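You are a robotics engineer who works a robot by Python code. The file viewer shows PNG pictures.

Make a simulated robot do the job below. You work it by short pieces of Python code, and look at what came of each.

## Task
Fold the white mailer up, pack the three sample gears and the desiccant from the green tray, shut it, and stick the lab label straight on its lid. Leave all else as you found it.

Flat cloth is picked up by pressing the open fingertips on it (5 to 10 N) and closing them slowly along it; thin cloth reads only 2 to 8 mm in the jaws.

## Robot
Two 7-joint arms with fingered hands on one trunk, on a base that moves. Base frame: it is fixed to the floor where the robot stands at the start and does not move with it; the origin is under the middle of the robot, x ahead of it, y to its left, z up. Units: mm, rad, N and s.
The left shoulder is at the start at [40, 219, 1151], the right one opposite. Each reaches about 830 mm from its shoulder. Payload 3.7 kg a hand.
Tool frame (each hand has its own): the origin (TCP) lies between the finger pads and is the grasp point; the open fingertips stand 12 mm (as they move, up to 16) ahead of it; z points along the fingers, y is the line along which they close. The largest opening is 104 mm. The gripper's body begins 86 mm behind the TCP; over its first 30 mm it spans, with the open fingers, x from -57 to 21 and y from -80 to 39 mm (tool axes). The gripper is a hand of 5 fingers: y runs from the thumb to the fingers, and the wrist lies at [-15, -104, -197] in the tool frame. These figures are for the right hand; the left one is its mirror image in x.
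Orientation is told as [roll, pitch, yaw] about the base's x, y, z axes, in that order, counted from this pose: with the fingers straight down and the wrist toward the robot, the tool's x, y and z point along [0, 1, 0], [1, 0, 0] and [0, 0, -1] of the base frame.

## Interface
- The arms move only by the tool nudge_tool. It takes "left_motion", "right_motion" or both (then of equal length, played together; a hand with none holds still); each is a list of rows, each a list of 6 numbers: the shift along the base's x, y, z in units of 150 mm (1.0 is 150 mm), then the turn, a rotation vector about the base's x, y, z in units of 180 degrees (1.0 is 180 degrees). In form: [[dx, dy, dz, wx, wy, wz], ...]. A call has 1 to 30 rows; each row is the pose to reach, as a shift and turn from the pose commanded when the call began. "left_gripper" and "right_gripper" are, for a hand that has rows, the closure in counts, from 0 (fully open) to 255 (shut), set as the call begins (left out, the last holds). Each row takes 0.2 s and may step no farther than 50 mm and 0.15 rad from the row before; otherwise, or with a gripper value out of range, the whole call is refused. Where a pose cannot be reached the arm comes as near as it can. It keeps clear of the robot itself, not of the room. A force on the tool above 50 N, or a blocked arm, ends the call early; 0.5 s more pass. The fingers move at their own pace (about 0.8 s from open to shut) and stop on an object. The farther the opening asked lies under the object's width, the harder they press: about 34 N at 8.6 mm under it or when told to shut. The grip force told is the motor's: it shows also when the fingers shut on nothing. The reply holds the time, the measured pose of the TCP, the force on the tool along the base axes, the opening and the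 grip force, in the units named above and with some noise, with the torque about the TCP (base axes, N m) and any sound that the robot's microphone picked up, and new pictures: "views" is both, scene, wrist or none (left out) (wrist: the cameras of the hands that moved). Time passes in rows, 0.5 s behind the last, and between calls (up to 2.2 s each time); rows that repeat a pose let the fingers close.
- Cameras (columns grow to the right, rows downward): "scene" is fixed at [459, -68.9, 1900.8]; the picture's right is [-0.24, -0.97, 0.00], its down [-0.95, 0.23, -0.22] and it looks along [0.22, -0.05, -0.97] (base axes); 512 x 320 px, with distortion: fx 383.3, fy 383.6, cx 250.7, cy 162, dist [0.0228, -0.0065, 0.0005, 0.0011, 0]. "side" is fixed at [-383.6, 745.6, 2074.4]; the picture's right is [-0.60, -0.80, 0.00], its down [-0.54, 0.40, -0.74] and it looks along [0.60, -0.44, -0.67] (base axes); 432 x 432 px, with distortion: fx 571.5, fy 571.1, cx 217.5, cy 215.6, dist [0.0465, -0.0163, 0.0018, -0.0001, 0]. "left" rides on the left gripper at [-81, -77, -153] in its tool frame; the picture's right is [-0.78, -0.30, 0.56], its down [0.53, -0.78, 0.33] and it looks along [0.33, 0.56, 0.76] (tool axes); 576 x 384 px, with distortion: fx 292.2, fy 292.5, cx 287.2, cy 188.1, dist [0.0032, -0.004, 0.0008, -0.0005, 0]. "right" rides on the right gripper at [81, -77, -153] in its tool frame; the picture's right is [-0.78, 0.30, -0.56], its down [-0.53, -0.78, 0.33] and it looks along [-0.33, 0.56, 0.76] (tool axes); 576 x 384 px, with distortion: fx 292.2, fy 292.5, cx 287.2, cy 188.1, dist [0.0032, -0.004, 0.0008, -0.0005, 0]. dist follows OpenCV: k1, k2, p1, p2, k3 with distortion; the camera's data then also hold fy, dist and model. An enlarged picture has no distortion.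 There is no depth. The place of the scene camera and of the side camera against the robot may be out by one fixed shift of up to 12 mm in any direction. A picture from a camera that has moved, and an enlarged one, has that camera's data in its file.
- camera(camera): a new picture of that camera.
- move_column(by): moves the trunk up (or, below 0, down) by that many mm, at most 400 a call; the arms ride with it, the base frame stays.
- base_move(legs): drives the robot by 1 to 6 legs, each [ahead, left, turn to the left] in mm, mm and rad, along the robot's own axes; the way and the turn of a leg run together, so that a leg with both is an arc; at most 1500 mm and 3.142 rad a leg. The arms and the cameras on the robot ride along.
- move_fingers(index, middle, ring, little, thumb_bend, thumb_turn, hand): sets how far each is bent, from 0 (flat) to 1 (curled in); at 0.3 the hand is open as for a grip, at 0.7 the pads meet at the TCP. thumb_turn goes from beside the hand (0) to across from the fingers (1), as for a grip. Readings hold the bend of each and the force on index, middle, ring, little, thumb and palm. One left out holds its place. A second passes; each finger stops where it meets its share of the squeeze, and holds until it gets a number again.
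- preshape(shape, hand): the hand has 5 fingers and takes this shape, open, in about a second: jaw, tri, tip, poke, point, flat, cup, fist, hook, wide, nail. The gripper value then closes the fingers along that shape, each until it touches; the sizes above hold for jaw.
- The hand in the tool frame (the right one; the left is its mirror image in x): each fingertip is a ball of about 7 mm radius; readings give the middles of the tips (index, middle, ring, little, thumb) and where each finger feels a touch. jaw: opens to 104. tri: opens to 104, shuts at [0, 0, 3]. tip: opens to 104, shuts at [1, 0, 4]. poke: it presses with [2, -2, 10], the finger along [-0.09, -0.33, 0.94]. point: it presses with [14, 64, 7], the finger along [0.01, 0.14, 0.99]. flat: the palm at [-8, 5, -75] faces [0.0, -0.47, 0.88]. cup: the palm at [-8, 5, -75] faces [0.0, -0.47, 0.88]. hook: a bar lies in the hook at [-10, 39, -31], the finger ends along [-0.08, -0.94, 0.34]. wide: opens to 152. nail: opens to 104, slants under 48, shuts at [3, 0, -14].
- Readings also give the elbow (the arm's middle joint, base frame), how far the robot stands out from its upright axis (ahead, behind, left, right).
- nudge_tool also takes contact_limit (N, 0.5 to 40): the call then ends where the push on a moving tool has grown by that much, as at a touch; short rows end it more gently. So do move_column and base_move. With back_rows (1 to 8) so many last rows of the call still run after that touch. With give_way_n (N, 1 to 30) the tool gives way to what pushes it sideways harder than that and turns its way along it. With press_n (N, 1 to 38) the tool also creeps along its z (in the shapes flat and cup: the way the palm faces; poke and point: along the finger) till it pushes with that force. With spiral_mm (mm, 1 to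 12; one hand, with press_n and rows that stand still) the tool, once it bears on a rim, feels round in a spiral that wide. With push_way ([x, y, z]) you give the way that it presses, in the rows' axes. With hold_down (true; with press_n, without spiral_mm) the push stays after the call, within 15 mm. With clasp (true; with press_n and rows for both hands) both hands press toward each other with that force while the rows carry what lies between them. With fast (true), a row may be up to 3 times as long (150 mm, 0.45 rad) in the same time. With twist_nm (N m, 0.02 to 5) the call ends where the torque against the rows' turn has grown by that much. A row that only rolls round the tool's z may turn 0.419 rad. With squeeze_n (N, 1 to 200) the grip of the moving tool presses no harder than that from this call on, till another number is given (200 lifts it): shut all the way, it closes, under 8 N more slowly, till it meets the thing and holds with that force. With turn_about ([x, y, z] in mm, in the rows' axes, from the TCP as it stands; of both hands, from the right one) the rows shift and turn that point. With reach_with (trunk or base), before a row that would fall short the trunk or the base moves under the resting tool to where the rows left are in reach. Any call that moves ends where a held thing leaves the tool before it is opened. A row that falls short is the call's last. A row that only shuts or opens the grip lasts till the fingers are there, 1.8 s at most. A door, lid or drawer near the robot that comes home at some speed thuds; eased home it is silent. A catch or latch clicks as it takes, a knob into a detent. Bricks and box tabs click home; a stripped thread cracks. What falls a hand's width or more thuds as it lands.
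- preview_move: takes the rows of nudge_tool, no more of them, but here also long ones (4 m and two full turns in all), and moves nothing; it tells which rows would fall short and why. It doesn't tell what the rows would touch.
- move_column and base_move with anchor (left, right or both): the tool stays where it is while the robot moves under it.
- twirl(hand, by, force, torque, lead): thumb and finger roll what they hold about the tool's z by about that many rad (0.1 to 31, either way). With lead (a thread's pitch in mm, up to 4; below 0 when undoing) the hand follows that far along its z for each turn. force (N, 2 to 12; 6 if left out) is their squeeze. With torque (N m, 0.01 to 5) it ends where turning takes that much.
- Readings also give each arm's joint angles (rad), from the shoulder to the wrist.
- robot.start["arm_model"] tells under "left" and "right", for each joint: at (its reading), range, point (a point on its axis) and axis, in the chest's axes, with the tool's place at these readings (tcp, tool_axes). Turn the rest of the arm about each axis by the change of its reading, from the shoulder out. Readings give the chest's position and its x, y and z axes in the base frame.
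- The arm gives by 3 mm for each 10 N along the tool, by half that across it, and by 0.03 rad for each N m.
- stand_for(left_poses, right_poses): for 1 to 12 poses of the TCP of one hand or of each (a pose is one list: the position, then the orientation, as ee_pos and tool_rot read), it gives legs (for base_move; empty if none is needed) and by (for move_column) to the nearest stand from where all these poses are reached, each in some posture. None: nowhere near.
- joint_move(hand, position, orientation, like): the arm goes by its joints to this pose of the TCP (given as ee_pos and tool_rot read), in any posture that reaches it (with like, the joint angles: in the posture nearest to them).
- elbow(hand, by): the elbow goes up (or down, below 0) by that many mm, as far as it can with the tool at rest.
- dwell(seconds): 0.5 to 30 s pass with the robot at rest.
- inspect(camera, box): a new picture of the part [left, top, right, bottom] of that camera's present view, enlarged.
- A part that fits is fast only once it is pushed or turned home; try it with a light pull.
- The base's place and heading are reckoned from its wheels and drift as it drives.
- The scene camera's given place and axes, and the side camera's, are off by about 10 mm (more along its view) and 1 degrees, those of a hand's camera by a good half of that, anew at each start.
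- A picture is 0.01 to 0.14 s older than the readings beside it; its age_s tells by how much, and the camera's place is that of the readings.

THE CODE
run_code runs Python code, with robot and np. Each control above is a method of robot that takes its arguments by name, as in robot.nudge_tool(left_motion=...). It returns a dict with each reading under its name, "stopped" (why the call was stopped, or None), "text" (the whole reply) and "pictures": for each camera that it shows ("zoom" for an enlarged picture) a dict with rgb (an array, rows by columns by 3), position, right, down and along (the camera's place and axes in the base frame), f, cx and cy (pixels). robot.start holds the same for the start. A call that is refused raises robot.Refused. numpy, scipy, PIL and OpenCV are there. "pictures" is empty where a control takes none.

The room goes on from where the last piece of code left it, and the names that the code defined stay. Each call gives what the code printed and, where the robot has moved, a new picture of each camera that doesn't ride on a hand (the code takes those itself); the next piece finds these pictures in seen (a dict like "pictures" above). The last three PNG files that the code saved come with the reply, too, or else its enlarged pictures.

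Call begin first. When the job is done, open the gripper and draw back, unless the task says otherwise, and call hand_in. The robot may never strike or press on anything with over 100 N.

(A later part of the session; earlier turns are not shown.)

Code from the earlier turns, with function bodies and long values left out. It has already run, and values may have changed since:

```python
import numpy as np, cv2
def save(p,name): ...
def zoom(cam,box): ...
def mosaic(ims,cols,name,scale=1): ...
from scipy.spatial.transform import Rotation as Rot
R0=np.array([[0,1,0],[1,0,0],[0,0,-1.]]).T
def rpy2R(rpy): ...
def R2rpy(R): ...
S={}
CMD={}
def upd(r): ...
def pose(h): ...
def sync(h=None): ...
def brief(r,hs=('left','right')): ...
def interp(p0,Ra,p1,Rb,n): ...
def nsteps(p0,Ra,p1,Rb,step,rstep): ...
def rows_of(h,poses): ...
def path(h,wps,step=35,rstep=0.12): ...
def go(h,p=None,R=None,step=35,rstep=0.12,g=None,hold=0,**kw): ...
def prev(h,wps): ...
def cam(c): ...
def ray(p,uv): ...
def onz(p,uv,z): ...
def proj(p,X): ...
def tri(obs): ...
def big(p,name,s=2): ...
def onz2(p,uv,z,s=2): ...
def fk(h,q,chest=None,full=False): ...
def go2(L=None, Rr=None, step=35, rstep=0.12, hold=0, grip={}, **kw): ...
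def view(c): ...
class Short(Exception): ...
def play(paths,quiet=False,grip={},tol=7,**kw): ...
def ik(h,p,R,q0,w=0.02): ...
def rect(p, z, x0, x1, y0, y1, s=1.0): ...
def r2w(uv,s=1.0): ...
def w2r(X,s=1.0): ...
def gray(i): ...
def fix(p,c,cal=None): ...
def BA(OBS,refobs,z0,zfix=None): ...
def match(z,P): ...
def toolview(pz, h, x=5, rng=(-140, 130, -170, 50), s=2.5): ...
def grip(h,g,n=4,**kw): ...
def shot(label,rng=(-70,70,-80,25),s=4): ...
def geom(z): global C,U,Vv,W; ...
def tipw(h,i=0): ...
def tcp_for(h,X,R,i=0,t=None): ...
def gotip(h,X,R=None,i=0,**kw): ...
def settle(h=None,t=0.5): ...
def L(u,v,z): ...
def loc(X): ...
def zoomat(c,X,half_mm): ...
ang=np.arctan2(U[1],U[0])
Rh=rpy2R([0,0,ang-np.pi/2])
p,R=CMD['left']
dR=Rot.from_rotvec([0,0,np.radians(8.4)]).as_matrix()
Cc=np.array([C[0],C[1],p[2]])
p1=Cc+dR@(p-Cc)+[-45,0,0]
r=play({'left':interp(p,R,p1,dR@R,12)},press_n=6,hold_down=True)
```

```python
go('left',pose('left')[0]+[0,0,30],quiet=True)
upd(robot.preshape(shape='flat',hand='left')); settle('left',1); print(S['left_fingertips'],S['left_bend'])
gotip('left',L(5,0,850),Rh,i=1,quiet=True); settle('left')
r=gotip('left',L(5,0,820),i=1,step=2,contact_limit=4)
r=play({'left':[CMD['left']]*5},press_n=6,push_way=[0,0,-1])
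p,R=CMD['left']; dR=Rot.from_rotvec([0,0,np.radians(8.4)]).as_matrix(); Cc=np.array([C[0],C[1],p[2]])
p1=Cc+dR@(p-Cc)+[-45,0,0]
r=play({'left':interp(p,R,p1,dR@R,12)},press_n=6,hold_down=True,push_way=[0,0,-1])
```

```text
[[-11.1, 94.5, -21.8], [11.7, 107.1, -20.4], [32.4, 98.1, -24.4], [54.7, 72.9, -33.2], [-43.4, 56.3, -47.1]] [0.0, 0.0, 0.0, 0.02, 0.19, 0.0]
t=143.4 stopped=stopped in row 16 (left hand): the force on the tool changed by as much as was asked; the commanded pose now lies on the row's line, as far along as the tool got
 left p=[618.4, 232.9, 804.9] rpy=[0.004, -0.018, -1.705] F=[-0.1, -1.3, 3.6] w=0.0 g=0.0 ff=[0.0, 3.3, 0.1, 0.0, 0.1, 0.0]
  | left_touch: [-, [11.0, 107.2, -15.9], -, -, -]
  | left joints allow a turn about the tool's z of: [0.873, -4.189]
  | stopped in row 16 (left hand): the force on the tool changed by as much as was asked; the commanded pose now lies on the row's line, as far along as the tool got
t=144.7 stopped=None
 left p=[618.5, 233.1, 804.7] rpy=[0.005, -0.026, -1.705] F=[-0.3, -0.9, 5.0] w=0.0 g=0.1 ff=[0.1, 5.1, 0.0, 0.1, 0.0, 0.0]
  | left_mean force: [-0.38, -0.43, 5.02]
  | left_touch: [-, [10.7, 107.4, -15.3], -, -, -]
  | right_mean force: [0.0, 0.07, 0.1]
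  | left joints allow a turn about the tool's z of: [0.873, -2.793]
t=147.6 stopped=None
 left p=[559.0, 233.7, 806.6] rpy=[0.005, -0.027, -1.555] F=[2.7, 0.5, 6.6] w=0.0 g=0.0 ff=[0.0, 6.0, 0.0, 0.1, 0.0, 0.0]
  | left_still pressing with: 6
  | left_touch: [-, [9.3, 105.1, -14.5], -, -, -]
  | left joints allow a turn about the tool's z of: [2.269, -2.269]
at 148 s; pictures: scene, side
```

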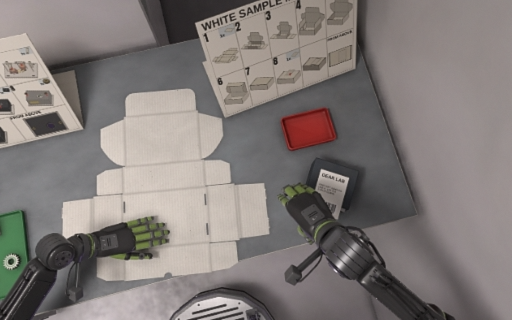

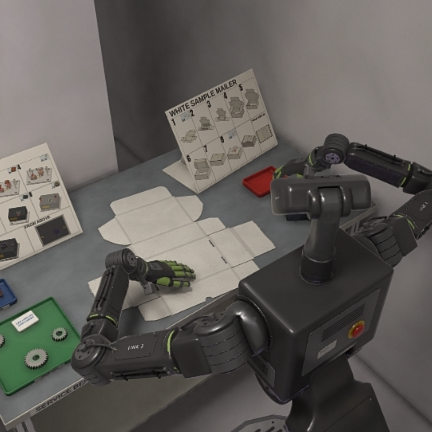

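```python
go('left',pose('left')[0]+[0,0,50],quiet=True)
upd(robot.preshape(shape='point',hand='left')); upd(robot.preshape(shape='point',hand='right')); settle(None,1.5); print(S['left_fingertips'],S['right_fingertips'])
def hold(h,X,R,N=10,i=0,above=14):
    X=np.array(X,float)
    gotip(h,[X[0],X[1],829+above],R,i=i,quiet=True); settle(h)
    r=gotip(h,[X[0],X[1],818],i=i,step=2,contact_limit=3,quiet=True)
    r=play({h:[CMD[h]]*5},press_n=N,push_way=[0,0,-1],hold_down=True,quiet=True); brief(r,[h]); print(' hold at',loc(tipw(h,i)))
hold('left',L(5,50,0),Rh)
def Rb(pitch,yaw,roll=0):  # degrees, yaw relative to box u axis
    return Rot.from_euler('z',np.arctan2(U[1],U[0])+np.radians(yaw)).as_matrix()@Rot.from_euler('y',np.radians(pitch)).as_matrix()@Rot.from_euler('x',np.radians(roll)).as_matrix()@R0
for pit,yw in [(-50,35),(-45,45),(-40,50),(-45,30)]:
    p,R=tcp_for('right',L(-175,-108,808),Rb(pit,yw)); print(pit,yw,ik('right',p,R,np.array(S['right_joint angles']))); prev('right',[(p+[0,0,120],R),(p,R)])
```

```text
[[-13.1, 63.1, 0.4], [9.7, -6.8, -56.8], [25.2, -9.4, -61.8], [37.2, -10.2, -66.6], [-17.4, 29.8, -27.0]] [[14.0, 63.4, -0.2], [-9.0, -6.7, -57.8], [-25.1, -10.2, -63.5], [-36.5, -9.9, -67.1], [17.2, 30.3, -26.9]]
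t=158.0 stopped=None
 left p=[642.7, 237.8, 826.3] rpy=[0.003, -0.017, -1.704] F=[0.8, 2.2, 10.6] w=96.0 g=0.0 ff=[9.9, 0.1, 0.0, 0.0, 0.1, 0.0]
  | left_mean force: [0.48, 1.8, 7.15]
  | left_still pressing with: 10
  | left_touch: [[-16.2, 66.2, 4.4], -, -, -, -]
  | right_mean force: [0.21, -0.11, 0.02]
  | left joints allow a turn about the tool's z of: [0.524, -3.84]
 hold at [  4.15  51.74 827.52]
-50 35 (array([-0.61,  0.62, -0.47,  2.03,  0.79,  0.36, -0.56]), np.float64(0.031230439095033955), 0.0003138454362043697)
right hand would fall short: row 1, 2 (row 1: joint 4 at its end (1 is at the shoulder); short by 176.0 mm and 0.559 rad; another posture of the arm reaches the last pose; with reach_with the robot looks for a place from which the rows are in reach)
right fingertips at the last pose, as now bent (base frame): [[421.0, 44.0, 807.0], [352.0, -17.0, 790.0], [354.0, -34.0, 791.0], [357.0, -46.0, 794.0], [383.0, 28.0, 800.0]]
-45 45 (array([-0.51,  0.82, -0.51,  2.08,  0.82,  0.25, -0.44]), np.float64(0.03270022952592408), 0.00031248550089565805)
right hand would fall short: row 1, 2 (row 1: joint 4 at its end (1 is at the shoulder); short by 146.0 mm and 0.454 rad; another posture of the arm reaches the last pose; with reach_with the robot looks for a place from which the rows are in reach)
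right fingertips at the last pose, as now bent (base frame): [[421.0, 44.0, 807.0], [363.0, -29.0, 798.0], [368.0, -45.0, 800.0], [373.0, -56.0, 803.0], [386.0, 21.0, 803.0]]
-40 50 (array([-0.47,  0.91, -0.49,  2.13,  0.8 ,  0.12, -0.34]), np.float64(0.03473928833738899), 0.0003255418208637837)
right hand would fall short: row 1, 2 (row 1: joint 4 at its end (1 is at the shoulder); short by 129.0 mm and 0.401 rad; another posture of the arm reaches the last pose; with reach_with the robot looks for a place from which the rows are in reach)
right fingertips at the last pose, as now bent (base frame): [[421.0, 44.0, 807.0], [369.0, -34.0, 806.0], [376.0, -50.0, 808.0], [382.0, -60.0, 811.0], [388.0, 18.0, 807.0]]
-45 30 (array([-0.74,  0.39, -0.3 ,  2.13,  0.64,  0.14, -0.56]), np.float64(0.03294460184073956), 0.0003463883064907484)
right hand would fall short: row 1, 2 (row 1: joint 4 at its end (1 is at the shoulder); short by 183.0 mm and 0.524 rad; another posture of the arm reaches the last pose; with reach_with the robot looks for a place from which the rows are in reach)
right fingertips at the last pose, as now bent (base frame): [[421.0, 44.0, 807.0], [346.0, -11.0, 798.0], [347.0, -28.0, 800.0], [349.0, -41.0, 803.0], [381.0, 31.0, 803.0]]
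at 158 s; pictures: scene, side
```

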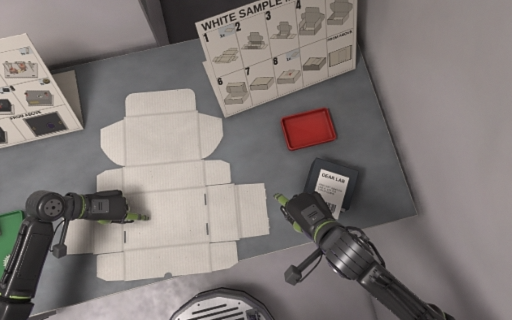

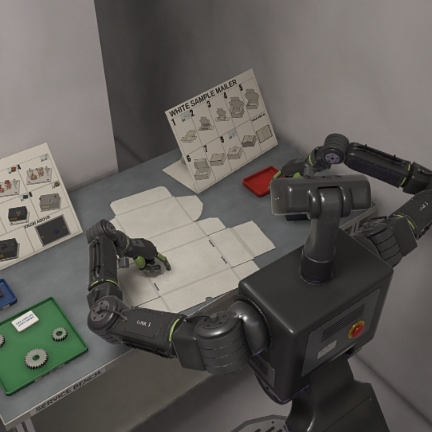

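```python
r=upd(robot.move_fingers(hand='right',index=0.05)); upd(robot.dwell(seconds=1)); sync('right'); print(S['right_fingertips'],S['right_bend'],S['left_ft_force'])
q=np.array(S['right_joint angles']); q[3]=2.51; pts_=fk('right',q,full=True)[2]; print('min wrist dist',np.linalg.norm(pts_[5]-pts_[1]),pts_[1])
def wristd(h,p,R):
    w=p+R@np.array([-15 if h=='right' else 15,-104,-197]); return np.linalg.norm(w-fk(h,S[h+'_joint angles'],full=True)[2][1])
for pit,yw in [(-15,35),(-15,45),(-15,55),(-5,45),(-25,45)]:
    R=Rb(pit,yw); print(pit,yw,[round(wristd('right',*tcp_for('right',X,R))) for X in (L(-185,-108,850),L(-175,-108,808),L(-140,-100,860),L(-100,-90,880))])
```

```text
[[9.3, 84.9, -13.1], [-9.0, -6.7, -57.8], [-25.1, -10.2, -63.5], [-36.5, -9.9, -67.1], [17.2, 30.3, -26.9]] [0.11, 1.0, 1.0, 1.0, 0.99, 0.88] [0.3, 1.4, 10.5]
min wrist dist 228.69617470720988 [ 130.88  -89.41 1153.03]
-15 35 [195, 237, 212, 227]
-15 45 [209, 250, 229, 247]
-15 55 [231, 270, 255, 275]
-5 45 [191, 229, 219, 244]
-25 45 [240, 282, 253, 264]
at 160 s; pictures: scene, side
```

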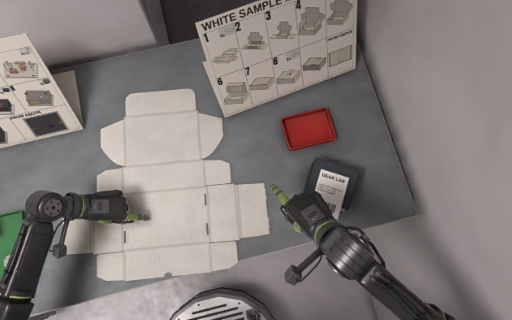

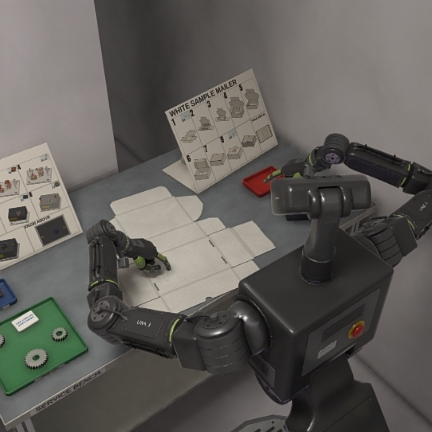

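```python
sync('left'); go('left',pose('left')[0]+[0,0,10],quiet=True)
r=upd(robot.move_column(by=70)); settle(); print(S['trunk travel left (down, up)'],S['chest position'])
hold('left',L(5,50,0),Rh)
Rf=Rb(-20,45)
wp=[tcp_for('right',X,Rf) for X in (L(-130,-230,900),L(-185,-130,845),L(-175,-108,808),L(-140,-100,860),L(-100,-90,880))]
print([round(wristd('right',*w)) for w in wp]); prev('right',wp)
```

```text
[-461.0, 11.0] [92.7, 126.5, 1222.8]
t=168.3 stopped=None
 left p=[644.2, 235.5, 826.1] rpy=[0.001, -0.018, -1.706] F=[0.6, 2.4, 8.6] w=95.9 g=0.0 ff=[8.4, 0.0, 0.0, 0.0, 0.0, 0.0]
  | left_mean force: [0.47, 2.22, 6.94]
  | left_still pressing with: 10
  | left_touch: [[-15.8, 67.4, 5.1], -, -, -, -]
  | right_mean force: [0.14, -0.23, -0.21]
  | left joints allow a turn about the tool's z of: [0.349, -3.491]
 hold at [  6.02  48.11 828.24]
[311, 301, 337, 304, 309]
every row is in reach
right fingertips at the last pose, as now bent (base frame): [[497.0, 51.0, 879.0], [425.0, -29.0, 881.0], [431.0, -45.0, 885.0], [437.0, -55.0, 889.0], [446.0, 19.0, 865.0]]
at 168 s; pictures: scene, side
```

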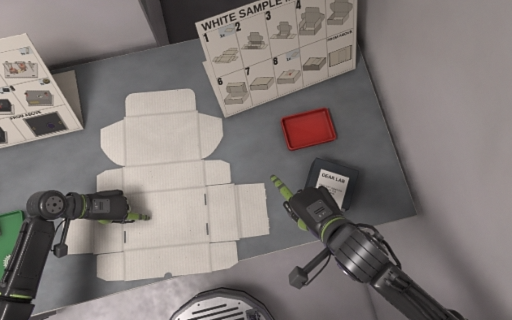

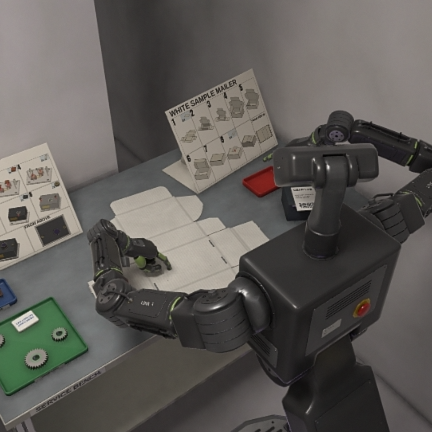

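```python
play({'right':path('right',[tcp_for('right',L(-130,-230,960),Rf),tcp_for('right',L(-190,-150,870),Rf),tcp_for('right',L(-182,-110,840),Rf),tcp_for('right',L(-178,-108,809),Rf)])})
settle('right'); print(loc(tipw('right')))
r=gotip('right',L(-140,-108,809),step=2,contact_limit=2.0); print(loc(tipw('right')),tipw('right'))
ims=[zoomat('scene',tipw('right'),80),zoomat('side',tipw('right'),100),zoomat('right',tipw('right'),70),cam('left')]
mosaic(ims,2,'a.png')
```

```text
t=171.9 stopped=None
 right p=[360.7, -14.2, 758.7] rpy=[-0.003, -0.35, 0.651] F=[-0.1, 1.0, -0.7] w=46.7 g=0.0 ff=[0.0, 0.0, 0.0, 0.0, 0.0, 0.0]
  | left_still pressing with: 10
  | left_touch: [[-16.4, 65.8, 5.1], -, -, -, -]
  | right joints allow a turn about the tool's z of: [2.793, -4.712]
[-179.18 -109.27  808.77]
t=175.7 stopped=stopped in row 14 (right hand): the force on the tool changed by as much as was asked; the commanded pose now lies on the row's line, as far along as the tool got
 right p=[383.1, -17.4, 759.4] rpy=[-0.004, -0.348, 0.653] F=[-1.0, -0.3, 0.4] w=47.4 g=0.3 ff=[0.5, 0.1, 0.0, 0.0, 0.0, 0.0]
  | left_still pressing with: 10
  | left_touch: [[-15.5, 66.4, 5.4], -, -, -, -]
  | right_touch: [[6.8, 101.4, -19.0], -, -, -, -]
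  | right joints allow a turn about the tool's z of: [2.269, -0.698]
  | stopped in row 14 (right hand): the force on the tool changed by as much as was asked; the commanded pose now lies on the row's line, as far along as the tool got
[-156.12 -108.72  810.06] [440.41  40.26 810.06]
at 176 s; pictures: scene, side, a.png
```

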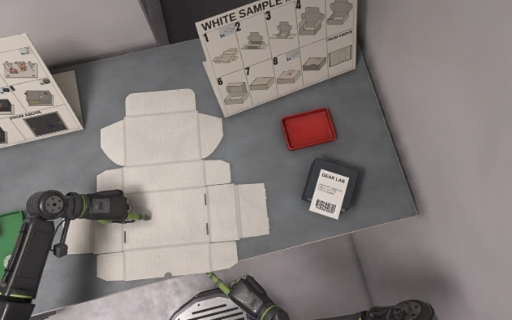

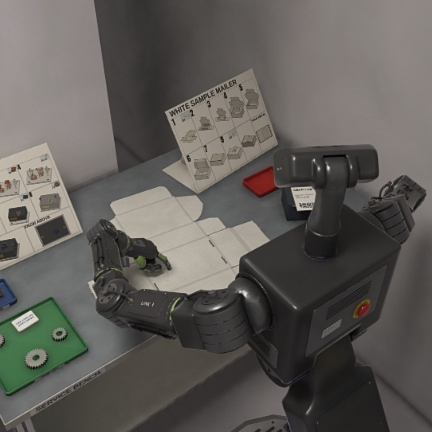

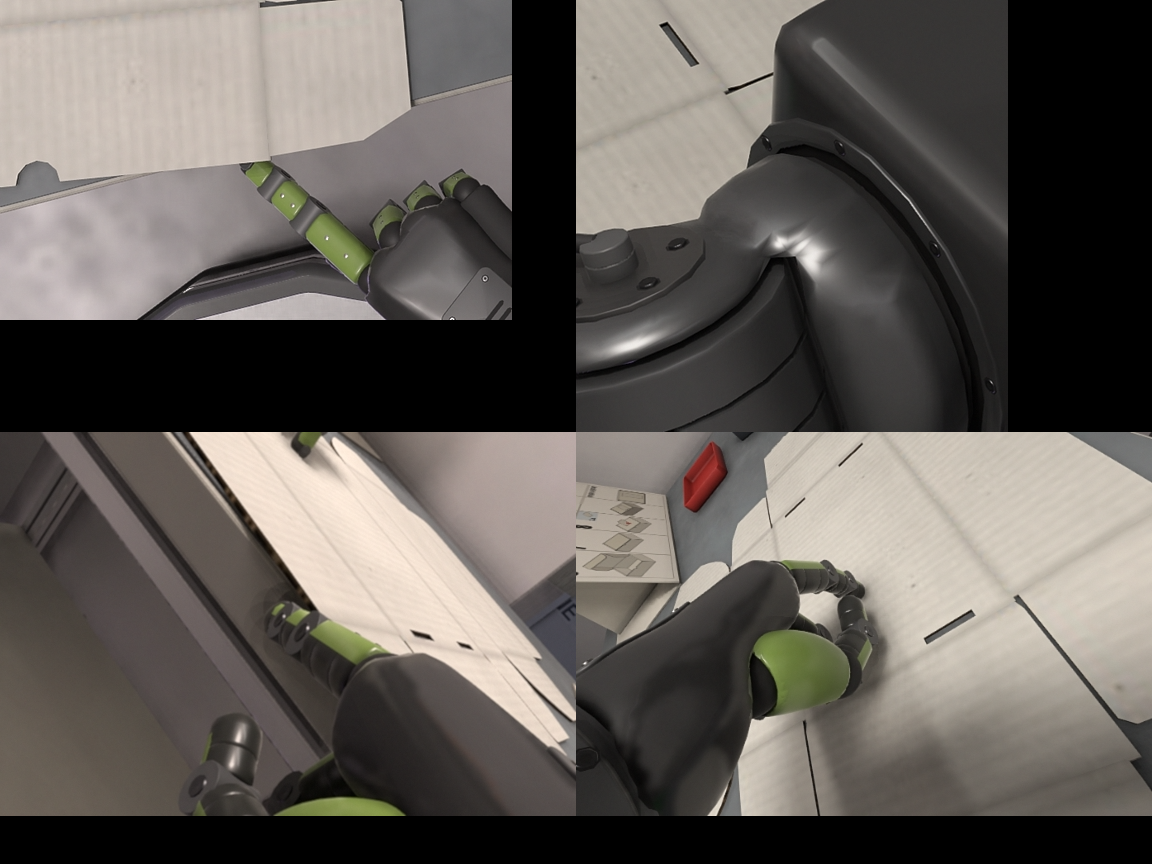

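```python
def tippath(h,wps,i=0,step=6,rstep=0.08,t=None):
    # straight tip segments with rotation about the tip
    t=np.array(S[h+'_fingertips'][i] if t is None else t); p0_,Ra=CMD[h]; X0=p0_+Ra@t; out=[]
    for X,R in wps:
        X=np.array(X,float); R=Ra if R is None else R
        n=nsteps(X0,Ra,X,R,step,rstep)
        out+=[(x-r_@t,r_) for x,r_ in interp(X0,Ra,X,R,n)]; X0,Ra=X,R
    return out
def front_pt(th,r=62,v=-100,off=8):
    th=np.radians(th); return L(-77.7-r*np.cos(th)-off*np.sin(th),v,821+r*np.sin(th)-off*np.cos(th))
print(S['right_fingertips'][0])
wps=[(L(-156.5,-108,829),None),(L(-150,-106,834),None),(front_pt(25,v=-102),None),(front_pt(35,v=-98),None),(front_pt(45,v=-94),None)]
r=play({'right':tippath('right',wps,step=4)}); upd(robot.dwell(seconds=1)); brief(r)
def look(X=None,half=170,name='a.png',cams=('scene','side','right','left'),scale=1):
    X=L(0,0,850) if X is None else X
    ims=[zoomat(c,X,half if c=='scene' else half*1.3) if c in('scene','side') else fix(cam(c),c) for c in cams]
    mosaic(ims,2,name,scale); return dict(zip(cams,ims))
PZ=look(L(-60,0,850))
```

```text
[10.9, 93.0, -20.2]
t=179.8 stopped=None
 right p=[412.2, -6.8, 806.5] rpy=[-0.002, -0.347, 0.655] F=[-3.8, -1.4, -2.6] w=39.0 g=1.8 ff=[4.5, 0.1, 0.0, 0.0, 0.1, 0.0]
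  | left_still pressing with: 10
  | left_touch: [[-15.5, 66.0, 5.5], -, -, -, -]
  | right_touch: [[10.3, 80.3, -22.9], -, -, -, -]
  | right joints allow a turn about the tool's z of: [1.745, -4.887]
t=180.8 stopped=None
 left p=[645.2, 232.7, 827.0] rpy=[0.003, -0.025, -1.696] F=[3.4, -2.2, 9.8] w=0.2 g=0.0 ff=[9.4, 0.0, 0.0, 0.0, 0.1, 0.0]
 right p=[414.9, -5.6, 807.4] rpy=[-0.004, -0.345, 0.656] F=[-1.0, 1.6, -2.3] w=36.8 g=1.1 ff=[2.6, 0.0, 0.0, 0.0, 0.0, 0.1]
  | left_still pressing with: 10
  | left_touch: [[-15.5, 66.0, 5.5], -, -, -, -]
  | right_touch: [[10.3, 80.3, -22.9], -, -, -, -]
  | right joints allow a turn about the tool's z of: [1.745, -4.887]
at 181 s; pictures: scene, side, a.png
```

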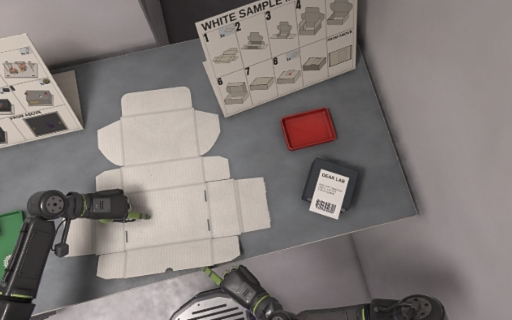

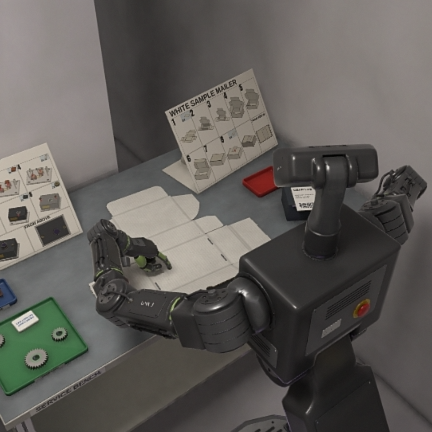

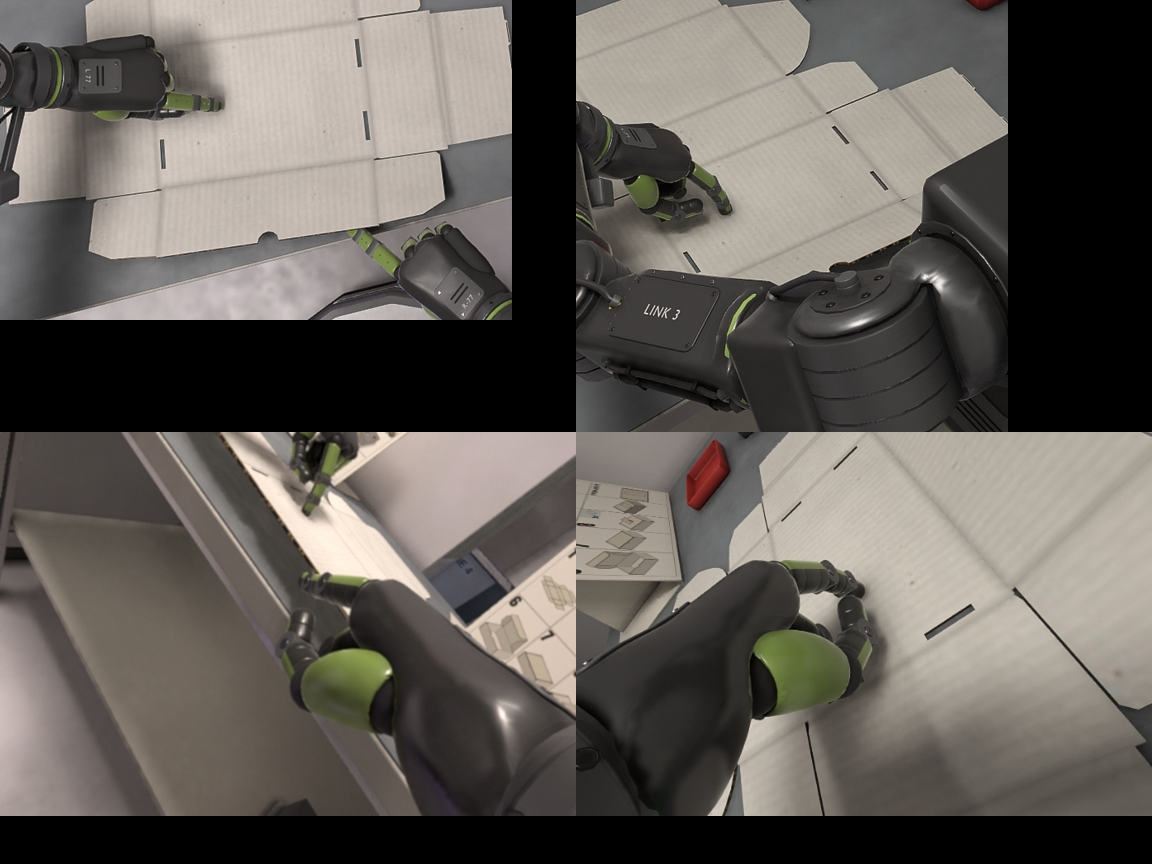

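```python
print(S['right_fingertips'],S['right_bend'],loc(tipw('right')))
X=tipw('right')
ims=[zoomat('right',X,40),zoomat('scene',X,70),zoomat('left',L(-120,120,840),90),zoomat('scene',L(0,0,822),230)]
mosaic(ims,2,'a.png',1.2)
```

```text
[[15.5, 79.4, -7.8], [-9.0, -6.7, -57.8], [-25.1, -10.2, -63.5], [-36.5, -9.9, -67.1], [17.2, 30.3, -26.9]] [0.14, 1.0, 1.0, 1.0, 0.99, 0.88] [-135.56  -95.42  841.53]
at 181 s; pictures: a.png
```

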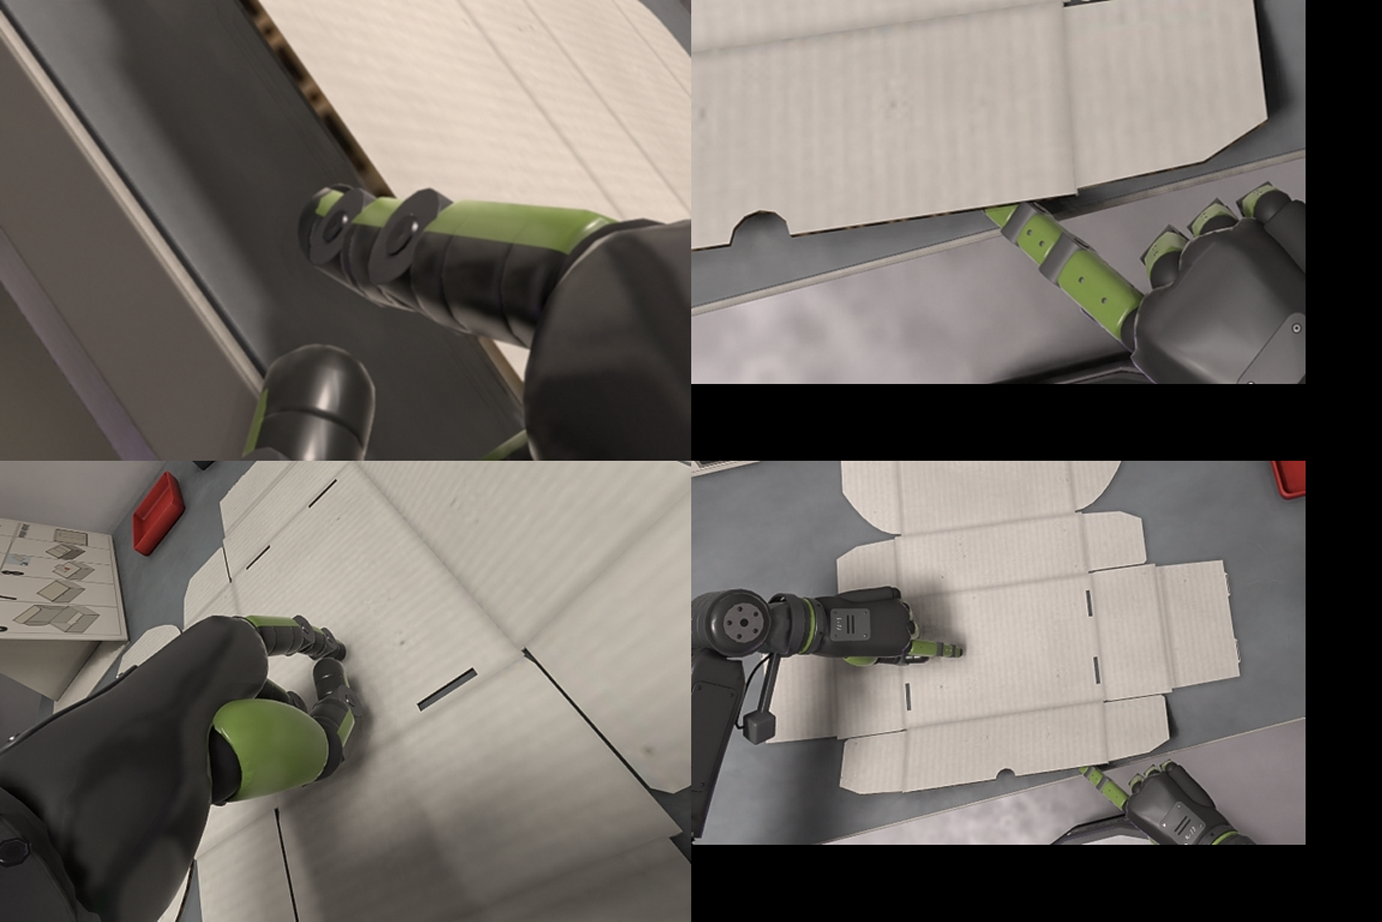

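```python
ZB=821.0
BOX=dict(x=C[0],y=C[1],yaw=np.degrees(np.arctan2(U[1],U[0])),front=0,back=0,lid=0,tuck=0,wL=0,wR=0,eFL=0,eFR=0,eBL=0,eBR=0,sL=0,sR=0,rL=0,rR=0)
def setbox():
    global C,U,Vv
    a=np.radians(BOX['yaw']); C=np.array([BOX['x'],BOX['y'],ZB]); U=np.array([np.cos(a),np.sin(a),0]); Vv=np.array([-np.sin(a),np.cos(a),0])
def hinge(pt,axis,deg):
    T=np.eye(4); Rm=Rot.from_rotvec(np.array(axis,float)*np.radians(deg)).as_matrix(); T[:3,:3]=Rm; p=np.array([pt[0],pt[1],0.]); T[:3,3]=p-Rm@p; return T
H1,H2=195.5,201.5
def frames(B=None):
    B=BOX if B is None else B
    T0=np.eye(4); T0[:3,:3]=Rot.from_euler('z',B['yaw'],degrees=True).as_matrix(); T0[:3,3]=[B['x'],B['y'],ZB]
    F={'base':T0}
    F['front']=T0@hinge((-77.8,0),(0,1,0),B['front']); F['back']=T0@hinge((77.8,0),(0,-1,0),B['back'])
    F['lid']=F['back']@hinge((155.3,0),(0,-1,0),B['lid']); F['tuck']=F['lid']@hinge((304,0),(0,-1,0),B['tuck'])
    for s,n in((1,'L'),(-1,'R')):
        F['w'+n]=F['lid']@hinge((0,s*107),(s,0,0),B['w'+n])
        F['eF'+n]=F['front']@hinge((0,s*114),(s,0,0),B['eF'+n]); F['eB'+n]=F['back']@hinge((0,s*114),(s,0,0),B['eB'+n])
        F['s'+n]=T0@hinge((0,s*116.5),(s,0,0),B['s'+n]); F['t'+n]=F['s'+n]@hinge((0,s*H1),(s,0,0),B['r'+n]/2); F['r'+n]=F['t'+n]@hinge((0,s*H2),(s,0,0),B['r'+n]/2)
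    return F
POLY={'base':[(-77.8,-116),(77.8,-116),(77.8,116),(-77.8,116)],'front':[(-77.8,-115),(-154.6,-115),(-154.6,115),(-77.8,115)],'back':[(77.8,-115),(154.7,-115),(154.7,115),(77.8,115)],
'lid':[(155.3,-108),(304.7,-107.5),(304.7,107.5),(155.3,108)],'tuck':[(304.7,-102.6),(355,-102.6),(370,-96),(377,-82),(377,82),(370,96),(355,102.6),(304.7,102.6)]}
for s,n in((1,'L'),(-1,'R')):
    m=lambda l,su=1:[(su*a,s*b) for a,b in l]
    POLY['w'+n]=m([(157,108),(160,122),(168,135),(181,149),(220.8,176.2),(273.4,176.4),(298,108)])
    e=[(80,115),(80.3,184),(83.5,187.3),(136.3,187.5),(149.7,162.6),(152.5,115)]
    POLY['eB'+n]=m(e); POLY['eF'+n]=m(e,-1)
    POLY['s'+n]=m([(-77.7,116.5),(77.7,116.5),(77.7,196.8),(-77.7,196.8)]); POLY['r'+n]=m([(-74,H2),(74,H2),(70.7,279.2),(-70.7,279.2)])
SLOTS=[(su*40.6,s*111.7) for su in(1,-1) for s in(1,-1)]
def PT(name,u,v,w=0,B=None): return (frames(B)[name]@np.array([u,v,w,1.]))[:3]
def overlay(p,B=None,s=2,only=None,tips=True):
    im=cv2.resize(p['rgb'],None,fx=s,fy=s,interpolation=cv2.INTER_CUBIC); F=frames(B)
    def px(X):
        X=np.array(X).reshape(-1,3); ok=((X-p['position'])@p['along'])>20
        return np.clip((proj(p,X)+0.5)*s-0.5,-5000,5000),ok
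    for n,pl in POLY.items():
        if only and n not in only: continue
        X=[(F[n]@np.array([a,b,0,1.]))[:3] for a,b in pl]; uv,ok=px(X)
        for i in range(len(pl)):
            if ok[i] and ok[i-1]: cv2.line(im,tuple((uv[i-1]*16).astype(int)),tuple((uv[i]*16).astype(int)),(255,0,0) if n[0] in 'fblt' else (0,80,255),1,cv2.LINE_AA,4)
    for a,b in SLOTS:
        uv,ok=px([PT('base',a,b,0,B)])
        if ok[0]: cv2.circle(im,tuple(uv[0].astype(int)),3,(0,255,0),1)
    if tips:
        for h in('left','right'):
            uv,ok=px([tipw(h,0)])
            if ok[0]: cv2.circle(im,tuple(uv[0].astype(int)),4,(255,255,0),1)
    return im
def fitslots(pz=None,verbose=True):
    pz=zoomat('scene',L(0,0,822),110) if pz is None else pz
    x0,y0=BOX['x'],BOX['y']; box=(x0-120,x0+120,y0-160,y0+160); t=rect(pz,821.5,*box,s=2); g=cv2.cvtColor(t,cv2.COLOR_RGB2GRAY)
    bh=cv2.morphologyEx(g,cv2.MORPH_BLACKHAT,np.ones((1,21),np.uint8)); n,lab,st,ce=cv2.connectedComponentsWithStats((bh>45).astype(np.uint8))
    A=[];Bq=[]
    for i in range(1,n):
        if 54<st[i,3]<72 and st[i,2]<26 and st[i,4]>200:
            X=np.array([box[1]-ce[i][1]/2,box[3]-ce[i][0]/2]); d=[np.linalg.norm(PT('base',a,b)[:2]-X) for a,b in SLOTS]
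            if min(d)<30: A.append(SLOTS[int(np.argmin(d))]); Bq.append(X)
    if len(A)<2: print('slots found',len(A)); return None
    A=np.array(A);Bq=np.array(Bq); a=A-A.mean(0);b=Bq-Bq.mean(0); th=np.arctan2((a[:,0]*b[:,1]-a[:,1]*b[:,0]).sum(),(a*b).sum())
    Rm=np.array([[np.cos(th),-np.sin(th)],[np.sin(th),np.cos(th)]]); c=Bq.mean(0)-Rm@A.mean(0)
    BOX.update(x=c[0],y=c[1],yaw=np.degrees(th)); setbox()
    if verbose: print('slots',len(A),c,np.degrees(th),'res',np.abs(A@Rm.T+c-Bq).max())
    return c
fitslots()
r=play({'left':[CMD['left']]*4},press_n=18,push_way=[0,0,-1],hold_down=True,quiet=True)
p,R=CMD['right']
r=play({'right':interp(p,R,p+[0,0,8],R,4)},squeeze_n=200); upd(robot.dwell(seconds=1)); print(S['right_fingertips'][0],loc(tipw('right')),S['right_ft_force'],S['right_finger forces'])
BOX['front']=35
mosaic([overlay(zoomat('scene',L(-30,0,822),200)),overlay(fix(cam('right'),'right'))],1,'a.png')
```

```text
slots 3 [614.66 124.01] -5.230258016556872 res 0.2846927992408439
t=183.0 stopped=None
 right p=[412.5, -5.0, 815.1] rpy=[-0.007, -0.343, 0.656] F=[-0.9, 0.7, -2.7] w=35.2 g=1.9 ff=[3.2, 0.0, 0.0, 0.0, 0.0, 0.1]
  | left_still pressing with: 18
  | left_touch: [[-17.5, 65.8, 4.7], -, -, -, -]
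  | right_touch: [[12.0, 80.2, -14.3], -, -, -, -]
  | right joints allow a turn about the tool's z of: [1.745, -4.887]
[15.8, 76.8, -6.4] [-148.84  -87.61  846.57] [-0.7, 1.2, -3.4] [3.0, 0.1, 0.0, 0.0, 0.0, 0.1]
at 184 s; pictures: scene, side, a.png
```

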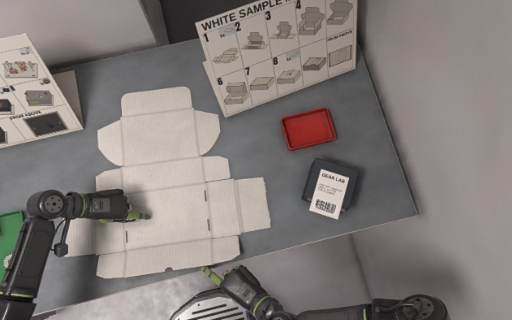

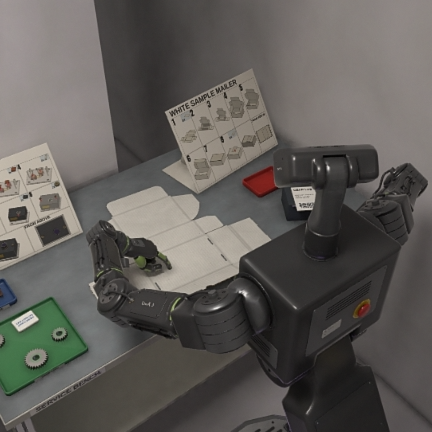

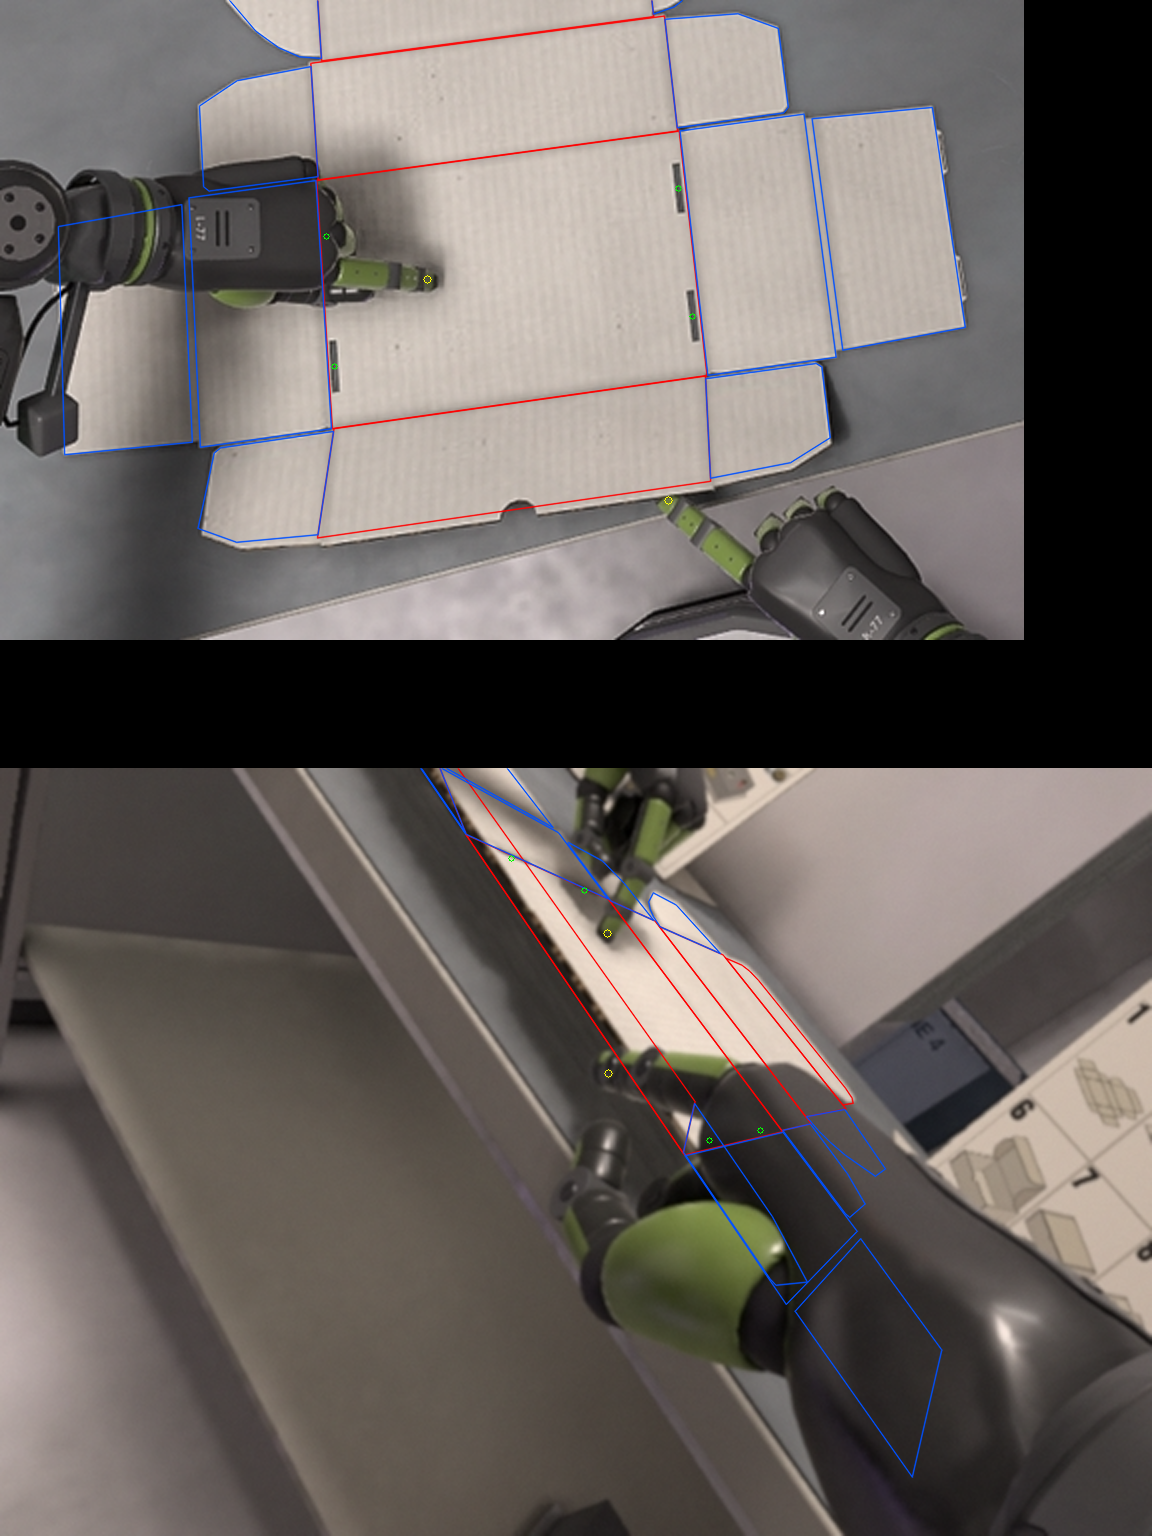

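```python
r=upd(robot.move_fingers(hand='right',index=0.0)); upd(robot.dwell(seconds=1.5)); brief(r); print(S['right_fingertips'][0],loc(tipw('right')),S['right_ft_force'],S['right_finger forces'],S['right_bend'])
fitslots()
mosaic([overlay(zoomat('scene',L(-30,0,822),200)),overlay(fix(cam('right'),'right'))],1,'a.png')
```

```text
t=186.9 stopped=None
 left p=[644.8, 232.7, 825.6] rpy=[0.003, -0.043, -1.699] F=[2.0, 1.3, 17.4] w=96.3 g=0.1 ff=[17.5, 0.0, 0.1, 0.0, 0.0, 0.0]
 right p=[413.9, -6.5, 816.3] rpy=[-0.004, -0.35, 0.65] F=[0.4, -0.1, 0.7] w=50.7 g=0.2 ff=[0.0, 0.0, 0.0, 0.0, 0.1, 0.0]
  | left_mean force: [2.6, 0.75, 17.64]
  | left_still pressing with: 18
  | left_touch: [[-17.2, 67.4, 4.7], -, -, -, -]
  | right_mean force: [-1.53, 0.03, -2.99]
  | right_touch: [[11.7, 106.0, -27.0], -, -, -, -]
[12.5, 96.0, -25.4] [-136.43  -83.95  873.03] [0.4, -0.1, 0.7] [0.0, 0.0, 0.0, 0.0, 0.1, 0.0] [0.0, 1.0, 1.0, 1.0, 0.99, 0.88]
slots 3 [614.79 123.97] -5.187370999147855 res 0.3112444202529048
at 187 s; pictures: scene, side, a.png
```

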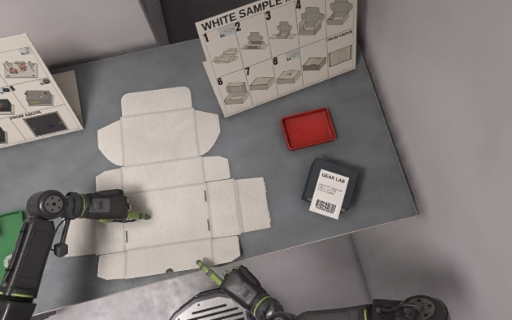

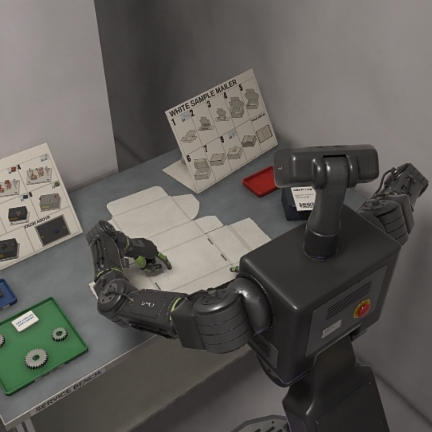

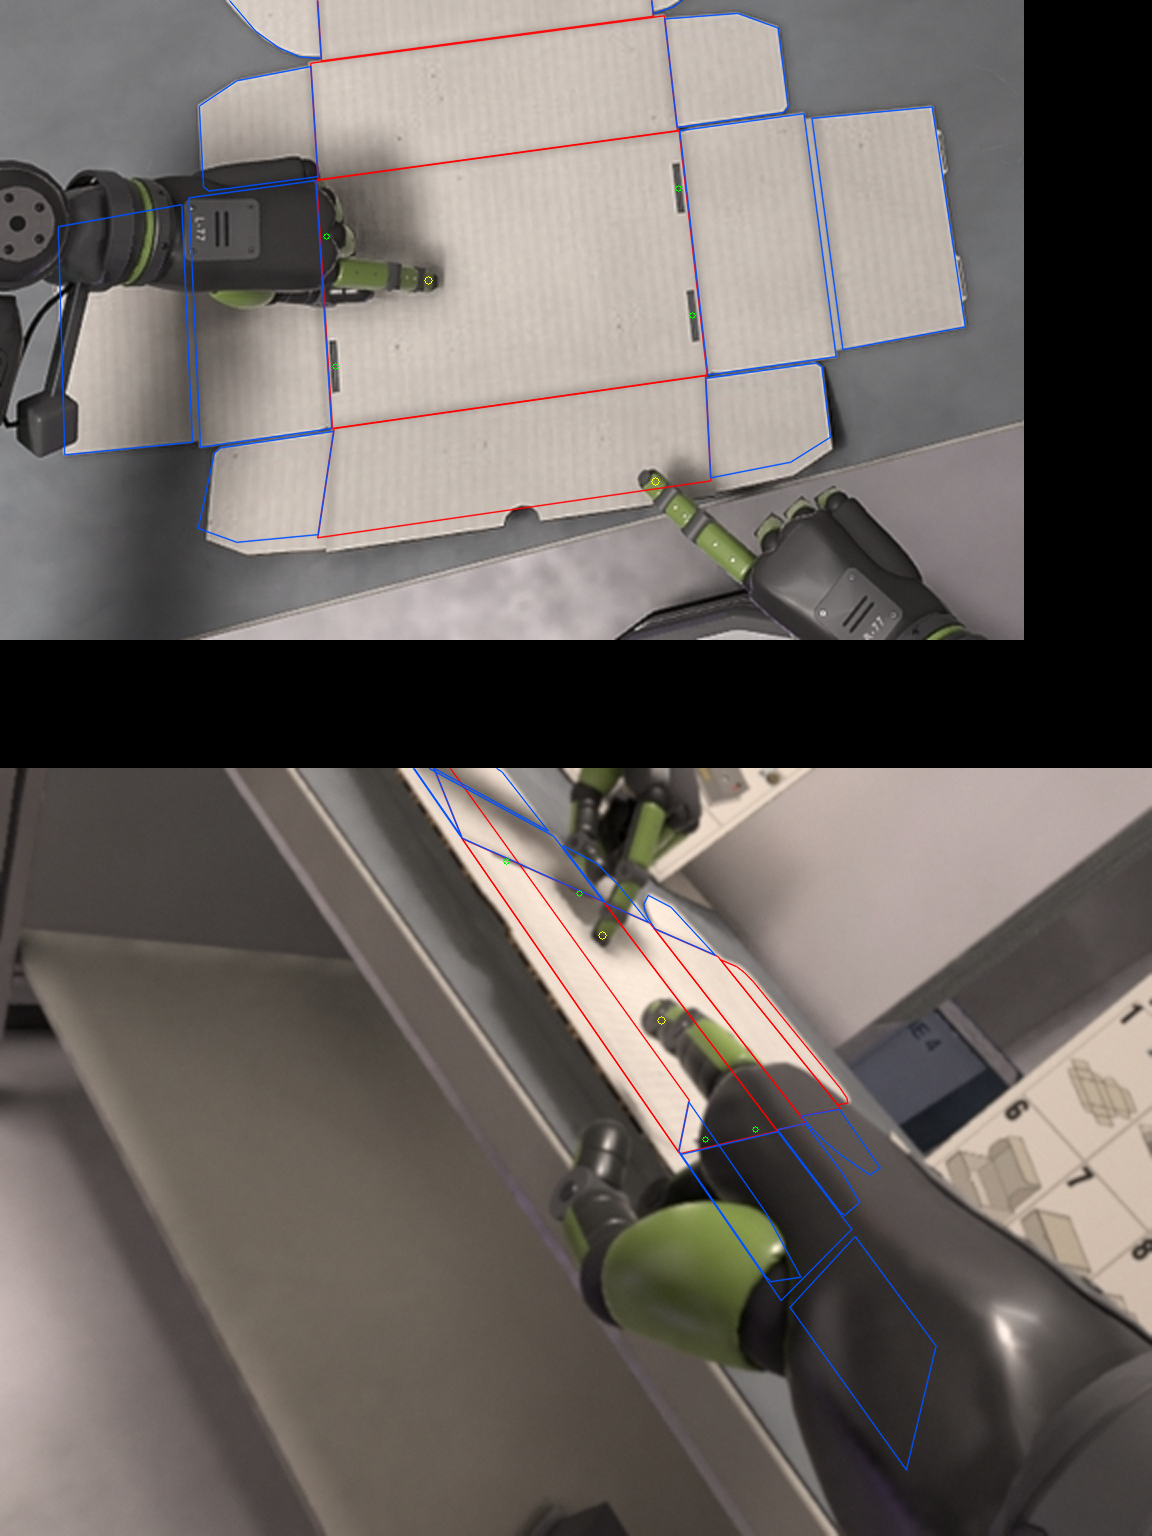

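```python
from scipy.ndimage import map_coordinates
def edge_pts(name,edges=None,n=25):
    pl=np.array(POLY[name],float); out=[]
    for i in (range(len(pl)) if edges is None else edges):
        a,b=pl[i],pl[(i+1)%len(pl)]; ln=np.linalg.norm(b-a); k=max(2,int(ln/4))
        for t in (np.arange(k)+0.5)/k: out.append(np.r_[a+(b-a)*t,(b-a)/ln])
    return np.array(out)
def prep(p,sig=1.0):
    g=cv2.GaussianBlur(cv2.cvtColor(p['rgb'],cv2.COLOR_RGB2GRAY).astype(np.float32),(0,0),sig)
    return p,cv2.Sobel(g,cv2.CV_32F,1,0)/8,cv2.Sobel(g,cv2.CV_32F,0,1)/8
def score(B,items,pp):
    F=frames(B); tot=0
    for name,E in items:
        X=np.c_[E[:,:2],np.zeros(len(E)),np.ones(len(E))]@F[name].T; D=np.c_[E[:,2:],np.zeros((len(E),2))]@F[name].T
        for p,gx,gy in pp:
            uv=proj(p,X[:,:3]); d=proj(p,X[:,:3]+D[:,:3])-uv; d/=np.linalg.norm(d,axis=1,keepdims=True)+1e-9
            a=map_coordinates(gx,[uv[:,1],uv[:,0]],order=1); b=map_coordinates(gy,[uv[:,1],uv[:,0]],order=1)
            tot+=np.sqrt(np.maximum(np.abs(a*d[:,1]-b*d[:,0])-np.abs(a*d[:,0]+b*d[:,1]),0)).sum()
    return tot
FREE={'front':[1],'back':[1],'tuck':[0,1,2,3,4,5,6],'lid':[1]}
for n in 'LR': FREE.update({'eF'+n:[0,1,2,3,4],'eB'+n:[0,1,2,3,4],'w'+n:[0,1,2,3,4,5],'s'+n:[1,3],'r'+n:[1,2,3]})
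def scan(key,panels,views,lo,hi,st=1,setit=True):
    pp=[prep(v) for v in views]; items=[(n,edge_pts(n,FREE[n])) for n in panels]; A=np.arange(lo,hi+1e-6,st); sc_=[]
    for a in A:
        B=dict(BOX); B[key]=a; sc_.append(score(B,items,pp))
    sc_=np.array(sc_); k=sc_.argmax(); print(key,'=',A[k],'score %.0f median %.0f'%(sc_[k],np.median(sc_)))
    if setit: BOX[key]=float(A[k])
    return A[k]
def views(X=None,half=200,cams=('scene','side','right','left')):
    X=L(0,0,850) if X is None else X
    return [zoomat(c,X,half if c=='scene' else half*1.2) if c in('scene','side') else fix(cam(c),c) for c in cams]
def show(vs,name='a.png',s=1.4,only=None,cols=2): mosaic([overlay(v,s=s,only=only) for v in vs],cols,name)
vs=views(cams=('scene','right')); scan('front',['front','eFL','eFR'],vs,0,60)
def front_pt(th,r=62,v=-100,off=8):
    th=np.radians(th); return L(-77.7-r*np.cos(th)-off*np.sin(th),v,821+r*np.sin(th)-off*np.cos(th))
sync('right')
play({'right':tippath('right',[(L(-178,-75,872),None),(L(-174,-65,829.5),None)],step=10)},quiet=True); settle('right')
for wps in ([(L(-160,-62,829.5),None),(L(-143,-58,829.5),None)],[(front_pt(25,v=-55,r=60),None)],[(front_pt(38,v=-52,r=60),None)]):
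    r=play({'right':tippath('right',wps,step=4,t=[12.5,96,-25.4])},quiet=True); upd(robot.dwell(seconds=0.5))
    print(S['right_fingertips'][0],loc(tipw('right')),S['right_ft_force'],S['right_finger forces'],S.get('right_touch'))
vs=views(); fitslots(); scan('front',['front','eFL','eFR'],vs[:1]+vs[2:3],0,90); show(vs)
```

```text
front = 21.0 score 1136 median 438
[12.5, 96.0, -25.4] [-141.74  -57.34  829.79] [1.1, -0.9, -0.4] [0.0, 0.1, 0.1, 0.0, 0.1, 0.0] [[11.7, 106.0, -27.0], None, None, None, None]
[11.1, 92.3, -20.1] [-134.06  -55.58  832.09] [-0.1, -0.6, -1.5] [1.0, 0.0, 0.0, 0.0, 0.1, 0.1] [[8.5, 79.8, -45.1], None, None, None, None]
[16.4, 100.4, -30.1] [-129.95  -45.83  857.3 ] [-2.6, 0.1, -0.4] [2.4, 0.0, 0.0, 0.1, 0.0, 0.1] [[12.7, 103.0, -35.0], None, None, None, None]
slots 3 [614.79 123.96] -5.229862473212454 res 0.27753151241660134
front = 41.0 score 782 median 296
at 197 s; pictures: scene, side, a.png
```

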